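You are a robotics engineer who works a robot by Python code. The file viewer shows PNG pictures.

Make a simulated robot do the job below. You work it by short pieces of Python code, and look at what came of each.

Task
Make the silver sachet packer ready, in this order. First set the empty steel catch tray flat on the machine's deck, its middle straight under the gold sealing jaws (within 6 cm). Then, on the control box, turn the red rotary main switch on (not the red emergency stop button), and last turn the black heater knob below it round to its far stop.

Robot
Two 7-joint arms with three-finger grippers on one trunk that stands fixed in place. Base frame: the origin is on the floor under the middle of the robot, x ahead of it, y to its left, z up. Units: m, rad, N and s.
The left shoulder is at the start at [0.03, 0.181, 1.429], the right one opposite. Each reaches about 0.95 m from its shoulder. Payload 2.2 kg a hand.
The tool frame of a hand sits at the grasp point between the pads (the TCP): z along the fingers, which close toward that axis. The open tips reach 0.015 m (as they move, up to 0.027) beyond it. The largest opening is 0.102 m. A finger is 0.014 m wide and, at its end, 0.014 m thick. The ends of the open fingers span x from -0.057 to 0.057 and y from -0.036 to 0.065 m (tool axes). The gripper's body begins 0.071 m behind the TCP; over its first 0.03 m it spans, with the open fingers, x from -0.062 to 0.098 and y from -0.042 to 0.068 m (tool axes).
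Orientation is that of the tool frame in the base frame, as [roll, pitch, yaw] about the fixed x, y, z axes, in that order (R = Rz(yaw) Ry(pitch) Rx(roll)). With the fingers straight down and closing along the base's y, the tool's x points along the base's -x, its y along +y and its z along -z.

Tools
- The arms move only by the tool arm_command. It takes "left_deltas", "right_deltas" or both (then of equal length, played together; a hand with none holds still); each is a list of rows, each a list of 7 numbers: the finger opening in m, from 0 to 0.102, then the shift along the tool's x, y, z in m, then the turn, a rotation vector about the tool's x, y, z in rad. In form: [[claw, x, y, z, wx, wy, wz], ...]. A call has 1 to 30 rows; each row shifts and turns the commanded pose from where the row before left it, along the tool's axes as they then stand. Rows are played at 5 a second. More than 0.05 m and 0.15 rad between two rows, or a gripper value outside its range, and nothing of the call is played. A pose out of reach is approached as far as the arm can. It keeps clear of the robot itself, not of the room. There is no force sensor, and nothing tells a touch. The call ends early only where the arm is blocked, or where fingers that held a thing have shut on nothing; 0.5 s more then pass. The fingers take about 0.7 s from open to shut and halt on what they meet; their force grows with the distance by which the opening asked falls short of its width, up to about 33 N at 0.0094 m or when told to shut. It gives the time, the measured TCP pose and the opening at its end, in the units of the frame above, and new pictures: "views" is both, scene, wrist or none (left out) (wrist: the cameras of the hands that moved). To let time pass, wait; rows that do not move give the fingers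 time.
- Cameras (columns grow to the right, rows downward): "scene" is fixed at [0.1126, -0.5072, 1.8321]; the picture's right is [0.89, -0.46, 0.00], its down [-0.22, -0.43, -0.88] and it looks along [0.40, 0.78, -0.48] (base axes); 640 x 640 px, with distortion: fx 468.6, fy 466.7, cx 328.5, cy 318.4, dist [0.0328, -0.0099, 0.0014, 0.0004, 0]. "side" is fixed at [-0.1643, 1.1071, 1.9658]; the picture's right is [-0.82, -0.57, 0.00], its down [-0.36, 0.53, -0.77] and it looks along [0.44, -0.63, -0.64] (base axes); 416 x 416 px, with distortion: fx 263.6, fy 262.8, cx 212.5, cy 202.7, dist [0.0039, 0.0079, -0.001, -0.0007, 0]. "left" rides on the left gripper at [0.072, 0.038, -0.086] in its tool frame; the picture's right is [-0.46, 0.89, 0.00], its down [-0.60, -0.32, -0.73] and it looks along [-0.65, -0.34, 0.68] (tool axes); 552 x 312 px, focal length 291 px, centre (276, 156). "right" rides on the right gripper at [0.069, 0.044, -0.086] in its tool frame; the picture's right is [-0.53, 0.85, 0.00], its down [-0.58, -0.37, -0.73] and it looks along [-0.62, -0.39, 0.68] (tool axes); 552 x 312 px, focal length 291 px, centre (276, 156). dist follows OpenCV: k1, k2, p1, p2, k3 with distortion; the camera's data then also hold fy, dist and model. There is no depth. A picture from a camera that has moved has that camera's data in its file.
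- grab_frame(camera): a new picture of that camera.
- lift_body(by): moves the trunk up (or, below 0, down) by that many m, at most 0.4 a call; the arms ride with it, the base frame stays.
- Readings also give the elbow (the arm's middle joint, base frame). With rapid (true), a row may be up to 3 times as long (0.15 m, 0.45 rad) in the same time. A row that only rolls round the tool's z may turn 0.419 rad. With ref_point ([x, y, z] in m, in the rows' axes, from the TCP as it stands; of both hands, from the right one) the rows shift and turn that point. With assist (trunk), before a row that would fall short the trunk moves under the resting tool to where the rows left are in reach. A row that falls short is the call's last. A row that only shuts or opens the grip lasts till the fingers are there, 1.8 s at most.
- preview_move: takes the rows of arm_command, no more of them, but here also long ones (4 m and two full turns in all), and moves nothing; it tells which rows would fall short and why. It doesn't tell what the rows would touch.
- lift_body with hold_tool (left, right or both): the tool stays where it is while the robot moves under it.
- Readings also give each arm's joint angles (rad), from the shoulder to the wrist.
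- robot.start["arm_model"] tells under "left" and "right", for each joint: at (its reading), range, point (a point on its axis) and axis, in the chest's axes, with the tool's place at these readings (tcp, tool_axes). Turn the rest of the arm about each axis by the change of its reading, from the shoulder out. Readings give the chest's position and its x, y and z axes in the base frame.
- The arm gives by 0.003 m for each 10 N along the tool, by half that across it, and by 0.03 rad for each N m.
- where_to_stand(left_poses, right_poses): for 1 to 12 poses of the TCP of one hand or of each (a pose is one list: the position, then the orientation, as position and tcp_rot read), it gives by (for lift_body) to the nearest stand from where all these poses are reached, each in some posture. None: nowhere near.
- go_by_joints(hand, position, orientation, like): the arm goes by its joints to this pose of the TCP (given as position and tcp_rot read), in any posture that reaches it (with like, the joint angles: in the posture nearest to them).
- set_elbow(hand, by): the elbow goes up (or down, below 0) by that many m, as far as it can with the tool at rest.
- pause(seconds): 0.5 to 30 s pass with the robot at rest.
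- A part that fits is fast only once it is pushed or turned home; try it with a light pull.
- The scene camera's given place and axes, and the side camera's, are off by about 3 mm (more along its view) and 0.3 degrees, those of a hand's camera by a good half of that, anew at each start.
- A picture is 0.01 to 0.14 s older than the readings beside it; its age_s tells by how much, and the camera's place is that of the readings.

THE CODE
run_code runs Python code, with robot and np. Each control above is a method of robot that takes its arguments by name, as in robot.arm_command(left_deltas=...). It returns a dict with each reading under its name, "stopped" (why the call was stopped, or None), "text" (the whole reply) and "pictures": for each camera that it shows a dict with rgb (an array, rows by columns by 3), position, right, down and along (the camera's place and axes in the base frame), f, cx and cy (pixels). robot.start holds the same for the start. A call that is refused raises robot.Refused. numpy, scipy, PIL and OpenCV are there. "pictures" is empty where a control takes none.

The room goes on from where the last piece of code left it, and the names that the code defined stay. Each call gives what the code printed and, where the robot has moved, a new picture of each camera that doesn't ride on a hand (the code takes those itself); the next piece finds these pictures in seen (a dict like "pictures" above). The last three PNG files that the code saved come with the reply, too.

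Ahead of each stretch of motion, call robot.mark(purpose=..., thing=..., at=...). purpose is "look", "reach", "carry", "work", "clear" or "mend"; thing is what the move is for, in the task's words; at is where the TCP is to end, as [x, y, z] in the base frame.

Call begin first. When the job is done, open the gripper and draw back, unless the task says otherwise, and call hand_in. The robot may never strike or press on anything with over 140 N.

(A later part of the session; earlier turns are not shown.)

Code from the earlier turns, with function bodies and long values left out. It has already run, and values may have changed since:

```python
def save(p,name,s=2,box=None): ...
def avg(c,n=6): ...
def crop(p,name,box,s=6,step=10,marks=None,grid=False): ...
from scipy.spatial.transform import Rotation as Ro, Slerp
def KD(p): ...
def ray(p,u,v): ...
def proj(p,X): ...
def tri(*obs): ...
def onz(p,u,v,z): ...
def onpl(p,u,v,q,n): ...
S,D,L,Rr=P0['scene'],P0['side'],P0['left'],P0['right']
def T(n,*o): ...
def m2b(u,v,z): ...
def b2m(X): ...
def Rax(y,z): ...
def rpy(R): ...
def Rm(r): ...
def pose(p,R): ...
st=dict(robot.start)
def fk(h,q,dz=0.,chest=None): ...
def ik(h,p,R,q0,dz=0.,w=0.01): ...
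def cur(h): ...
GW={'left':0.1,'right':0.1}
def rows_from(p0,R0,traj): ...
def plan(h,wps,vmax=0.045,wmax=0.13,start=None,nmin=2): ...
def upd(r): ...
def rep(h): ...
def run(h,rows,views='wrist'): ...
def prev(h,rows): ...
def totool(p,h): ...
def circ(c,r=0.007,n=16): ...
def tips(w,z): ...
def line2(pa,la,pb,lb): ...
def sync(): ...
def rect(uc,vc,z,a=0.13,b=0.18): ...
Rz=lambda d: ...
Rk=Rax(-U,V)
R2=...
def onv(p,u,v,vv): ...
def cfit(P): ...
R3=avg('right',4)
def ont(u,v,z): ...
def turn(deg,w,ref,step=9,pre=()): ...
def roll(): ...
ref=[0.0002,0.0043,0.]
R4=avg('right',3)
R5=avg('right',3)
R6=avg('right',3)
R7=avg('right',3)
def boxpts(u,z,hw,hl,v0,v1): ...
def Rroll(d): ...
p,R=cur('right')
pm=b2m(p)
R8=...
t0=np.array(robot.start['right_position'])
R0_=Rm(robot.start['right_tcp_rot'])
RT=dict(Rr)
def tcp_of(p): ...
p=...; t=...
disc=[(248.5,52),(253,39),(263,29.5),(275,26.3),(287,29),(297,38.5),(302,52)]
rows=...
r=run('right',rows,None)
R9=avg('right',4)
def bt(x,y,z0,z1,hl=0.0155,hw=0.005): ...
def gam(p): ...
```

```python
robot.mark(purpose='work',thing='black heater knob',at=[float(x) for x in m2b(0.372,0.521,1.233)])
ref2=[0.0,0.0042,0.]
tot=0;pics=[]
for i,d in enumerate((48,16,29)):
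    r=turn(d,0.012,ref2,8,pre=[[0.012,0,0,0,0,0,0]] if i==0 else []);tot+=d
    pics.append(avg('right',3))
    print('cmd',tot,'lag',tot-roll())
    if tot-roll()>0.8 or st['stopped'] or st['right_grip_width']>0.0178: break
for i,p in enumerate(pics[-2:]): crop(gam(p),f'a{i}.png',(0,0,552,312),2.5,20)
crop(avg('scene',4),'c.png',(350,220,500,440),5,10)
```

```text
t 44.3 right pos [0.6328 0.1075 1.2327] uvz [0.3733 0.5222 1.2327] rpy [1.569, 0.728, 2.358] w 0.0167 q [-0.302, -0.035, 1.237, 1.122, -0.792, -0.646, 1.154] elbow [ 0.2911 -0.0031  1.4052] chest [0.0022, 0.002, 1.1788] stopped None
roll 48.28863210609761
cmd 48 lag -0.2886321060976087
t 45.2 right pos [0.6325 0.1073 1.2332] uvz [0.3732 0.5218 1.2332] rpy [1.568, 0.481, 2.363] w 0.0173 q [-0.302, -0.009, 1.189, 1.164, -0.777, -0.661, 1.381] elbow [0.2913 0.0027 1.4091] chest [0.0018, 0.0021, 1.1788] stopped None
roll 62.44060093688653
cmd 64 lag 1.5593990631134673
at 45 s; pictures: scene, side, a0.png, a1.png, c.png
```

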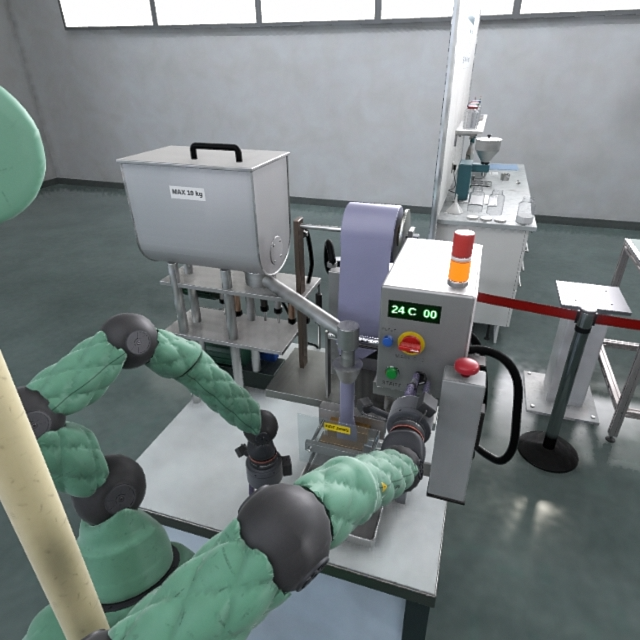

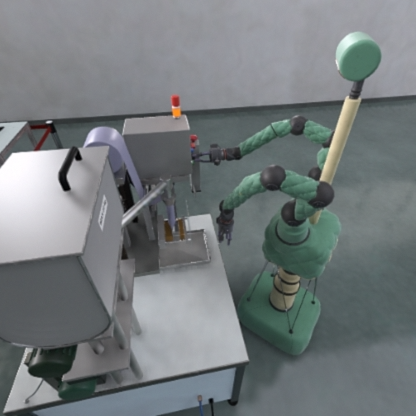

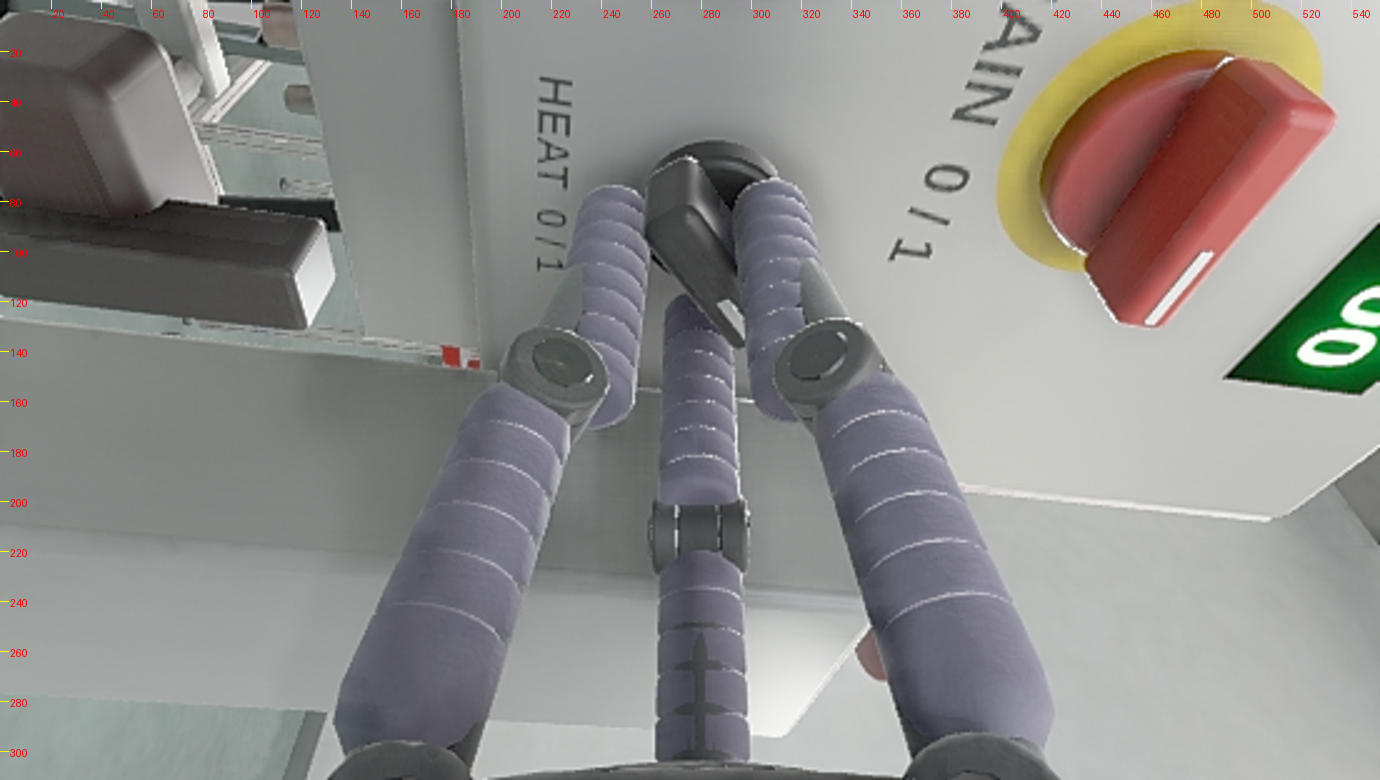

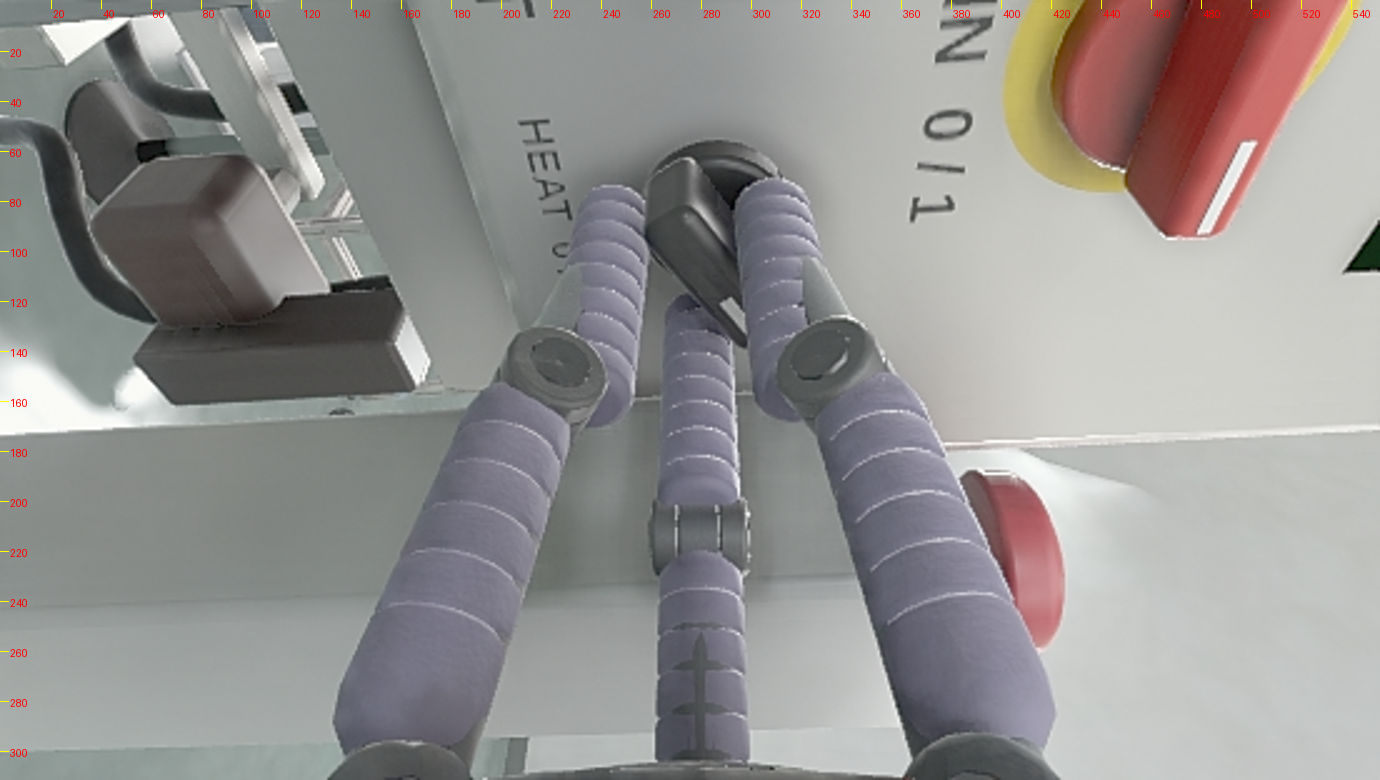

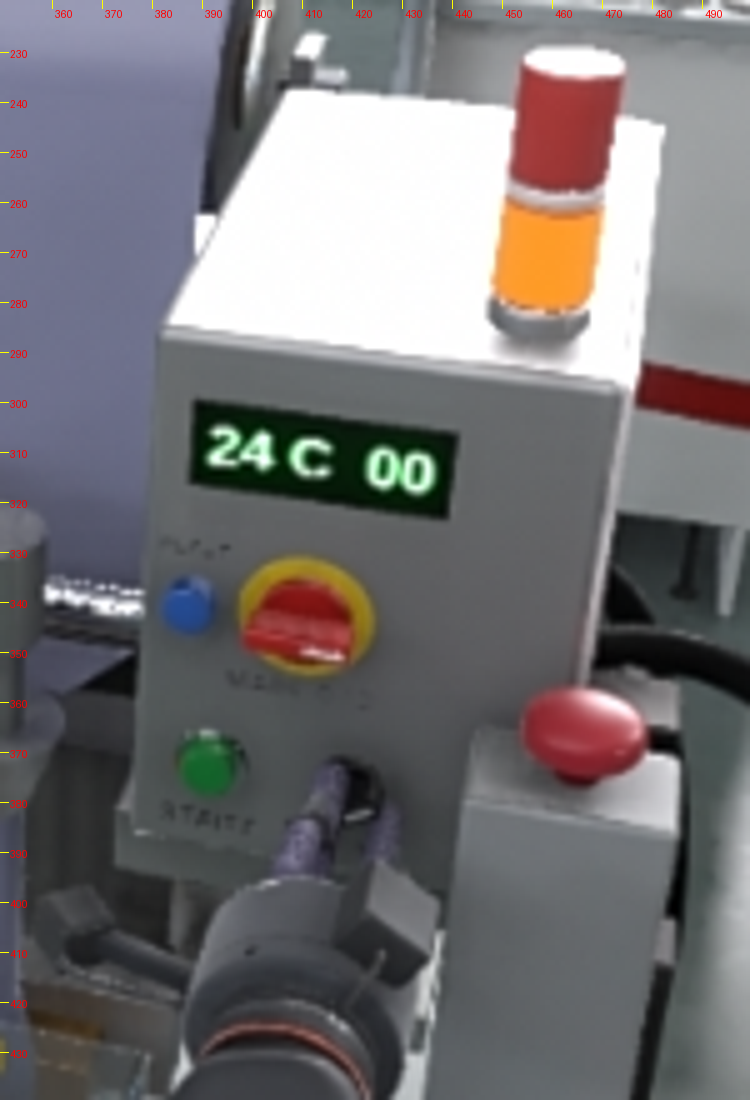

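```python
im=np.hstack([gam(pics[0])['rgb'][45:155,235:325],gam(pics[1])['rgb'][45:155,235:325]]);save({'rgb':im},'a.png',8)
crop(avg('side',6),'b.png',(170,120,260,190),12,10)
```

```text
at 45 s; pictures: a.png, b.png
```

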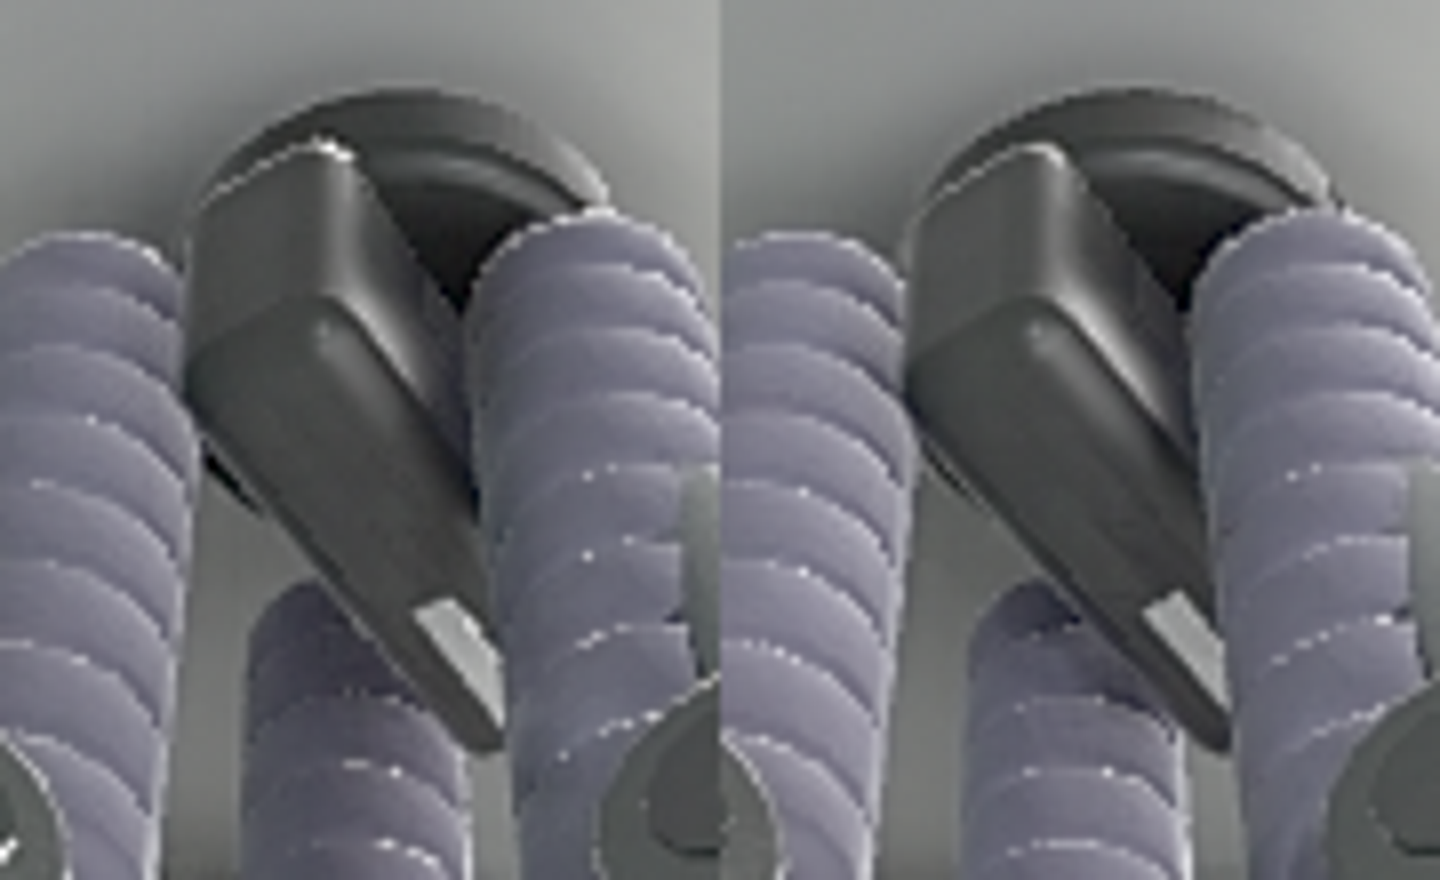

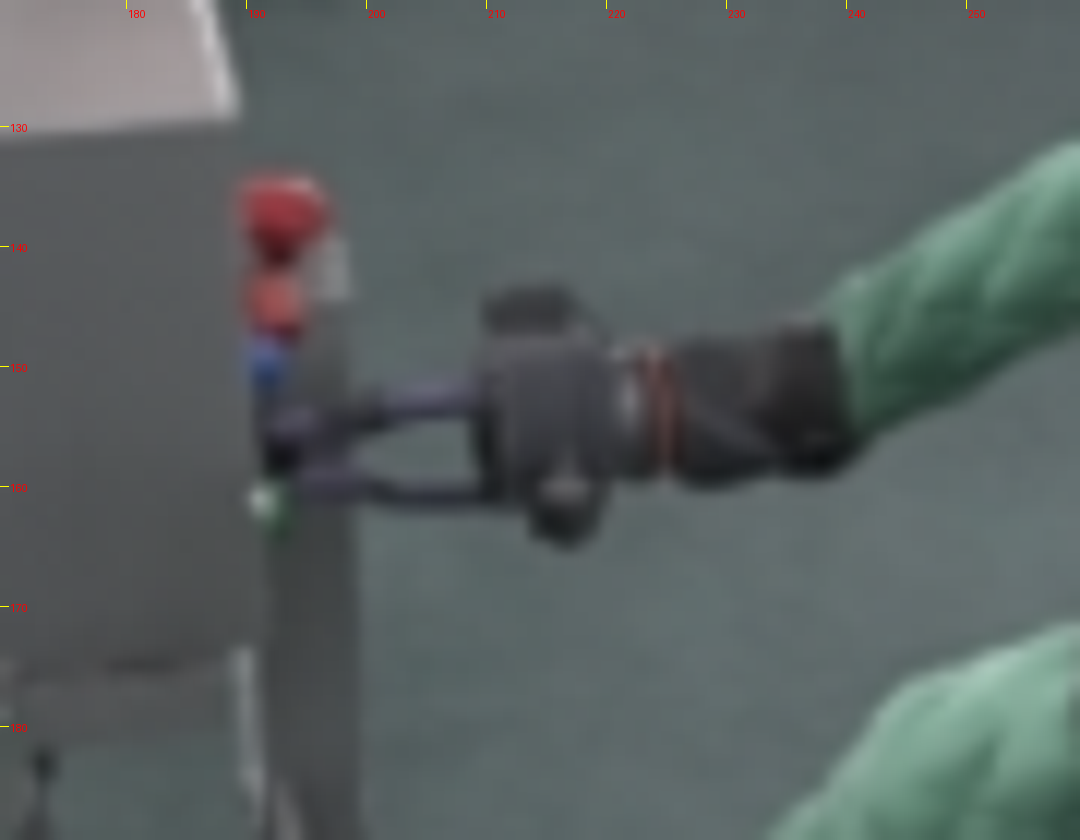

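```python
pe=m2b(0.36,0.39,1.233)
robot.mark(purpose='clear',thing='black heater knob',at=[float(x) for x in pe])
p,R=cur('right');pm=b2m(p);R1_=Rroll(61);GW['right']=0.029
rows=[[0.029,0,0,0,0,0,float(np.radians(-3))],[0.029,0,0,0,0,0,0],[0.029,0,0,0,0,0,0]]+plan('right',[(m2b(pm[0],0.46,pm[2]),R1_,0.029),(pe,R1_,0.1)],vmax=0.022,start=(p,R1_))
t=robot.preview_move(right_deltas=rows)['text'];print(t)
if 'every row' in t:
    r=run('right',rows,None)
    R10=avg('right',3);S10=avg('scene',5)
    crop(gam(R10),'a.png',(0,0,552,312),2.5,20)
    crop(S10,'c.png',(350,220,500,440),5,10)
    crop(avg('side',4),'b.png',(130,100,300,290),5,10)
```

```text
every row is in reach
t 47.9 right pos [0.5297 0.0232 1.2326] uvz [0.3595 0.3897 1.2326] rpy [1.572, 0.502, 2.356] w 0.0975 q [-0.176, -0.45, 1.264, 1.593, -0.874, -0.759, 1.372] elbow [ 0.2629 -0.1049  1.438 ] chest [0.0019, 0.0005, 1.1775] stopped None
at 48 s; pictures: scene, side, a.png, c.png, b.png
```

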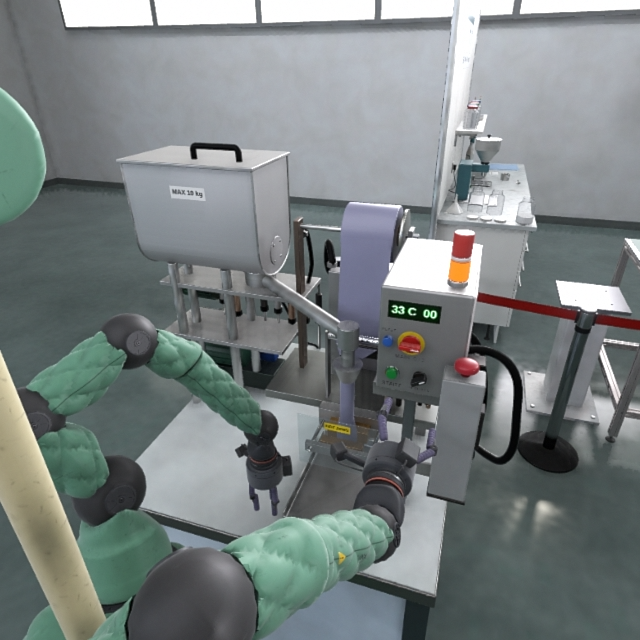

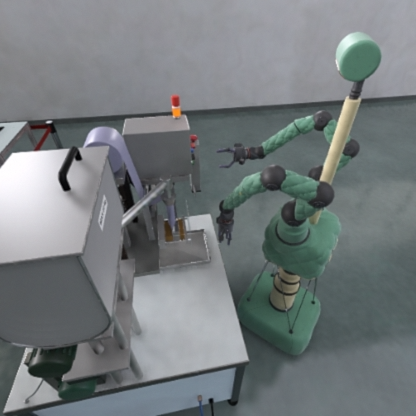

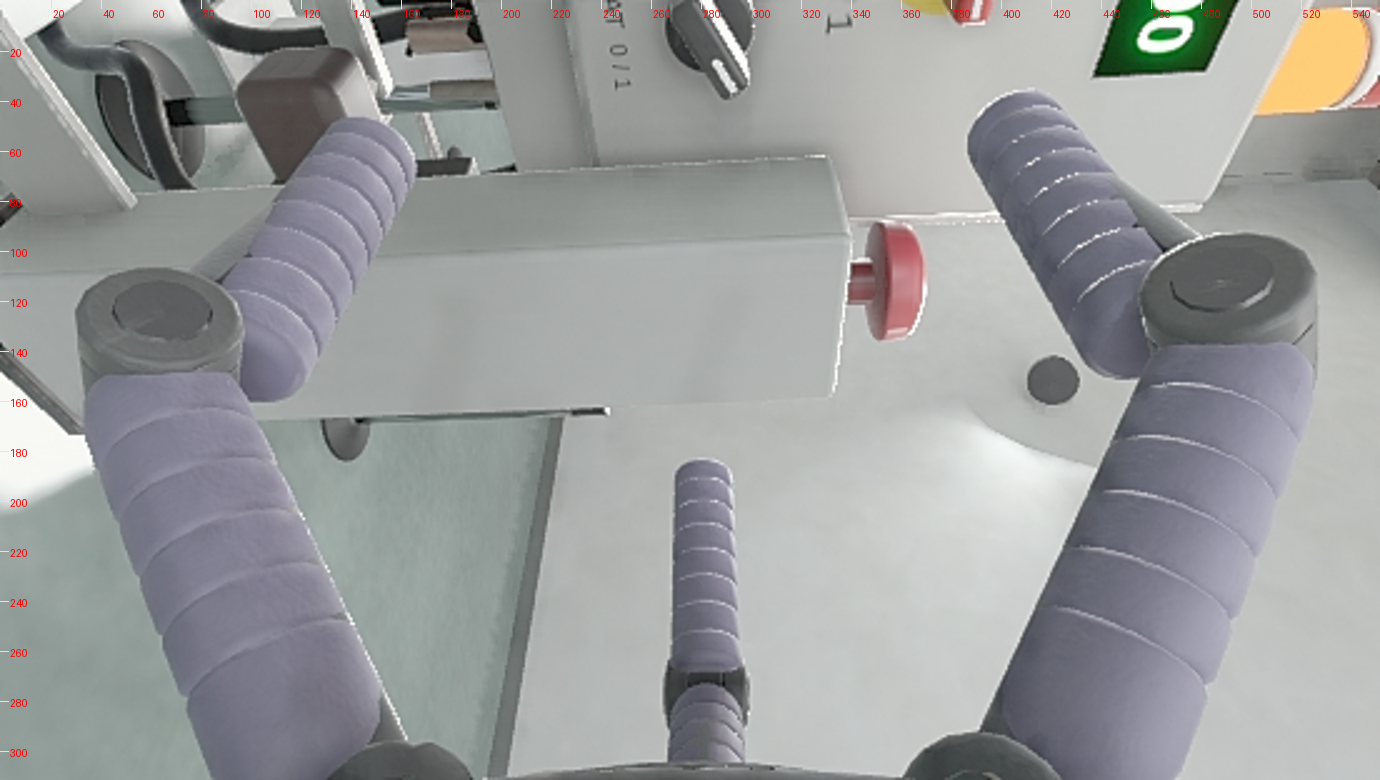

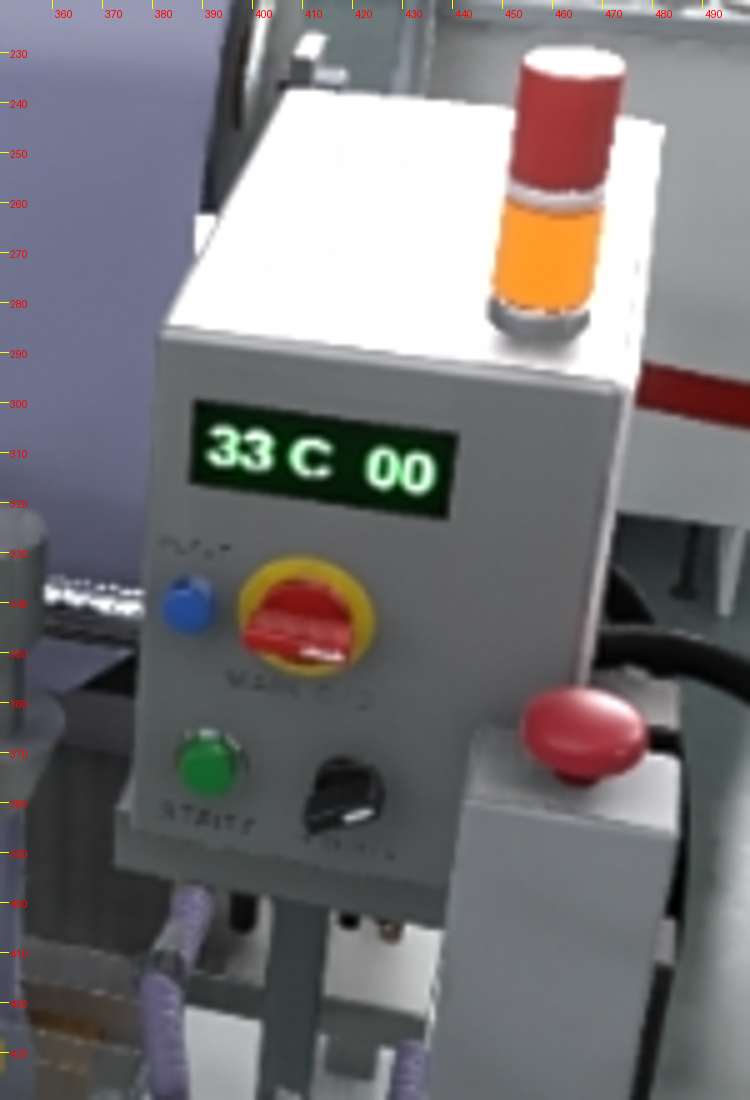

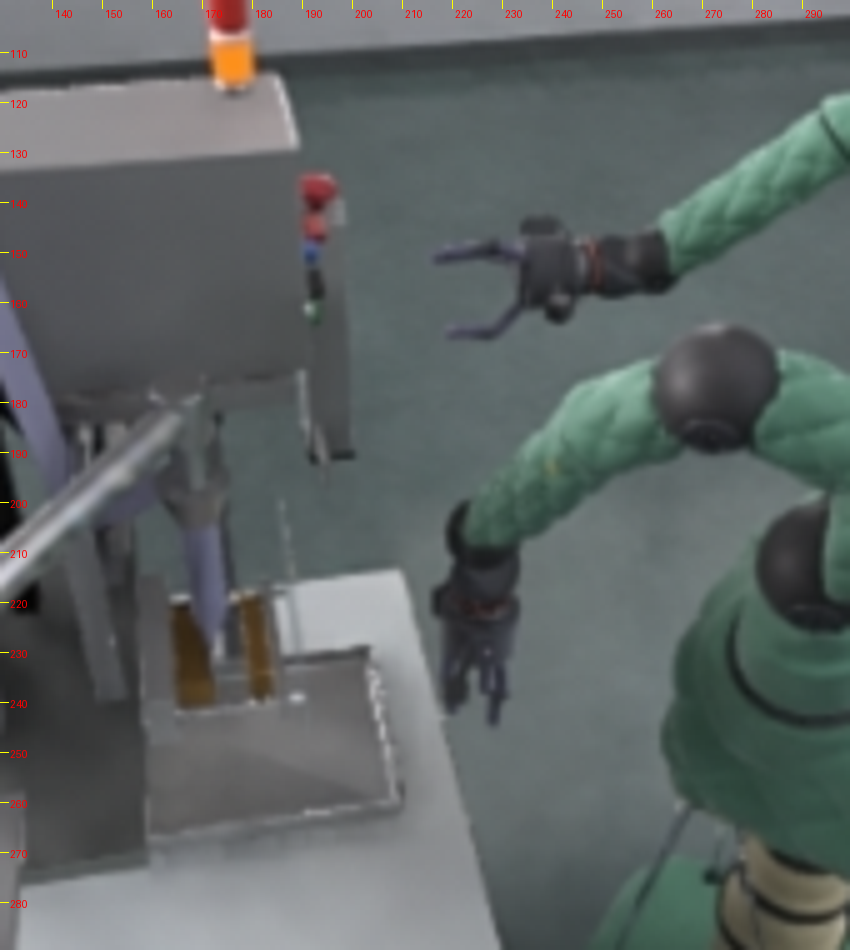

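Request:
hand_in()

```text
Handed in.
```

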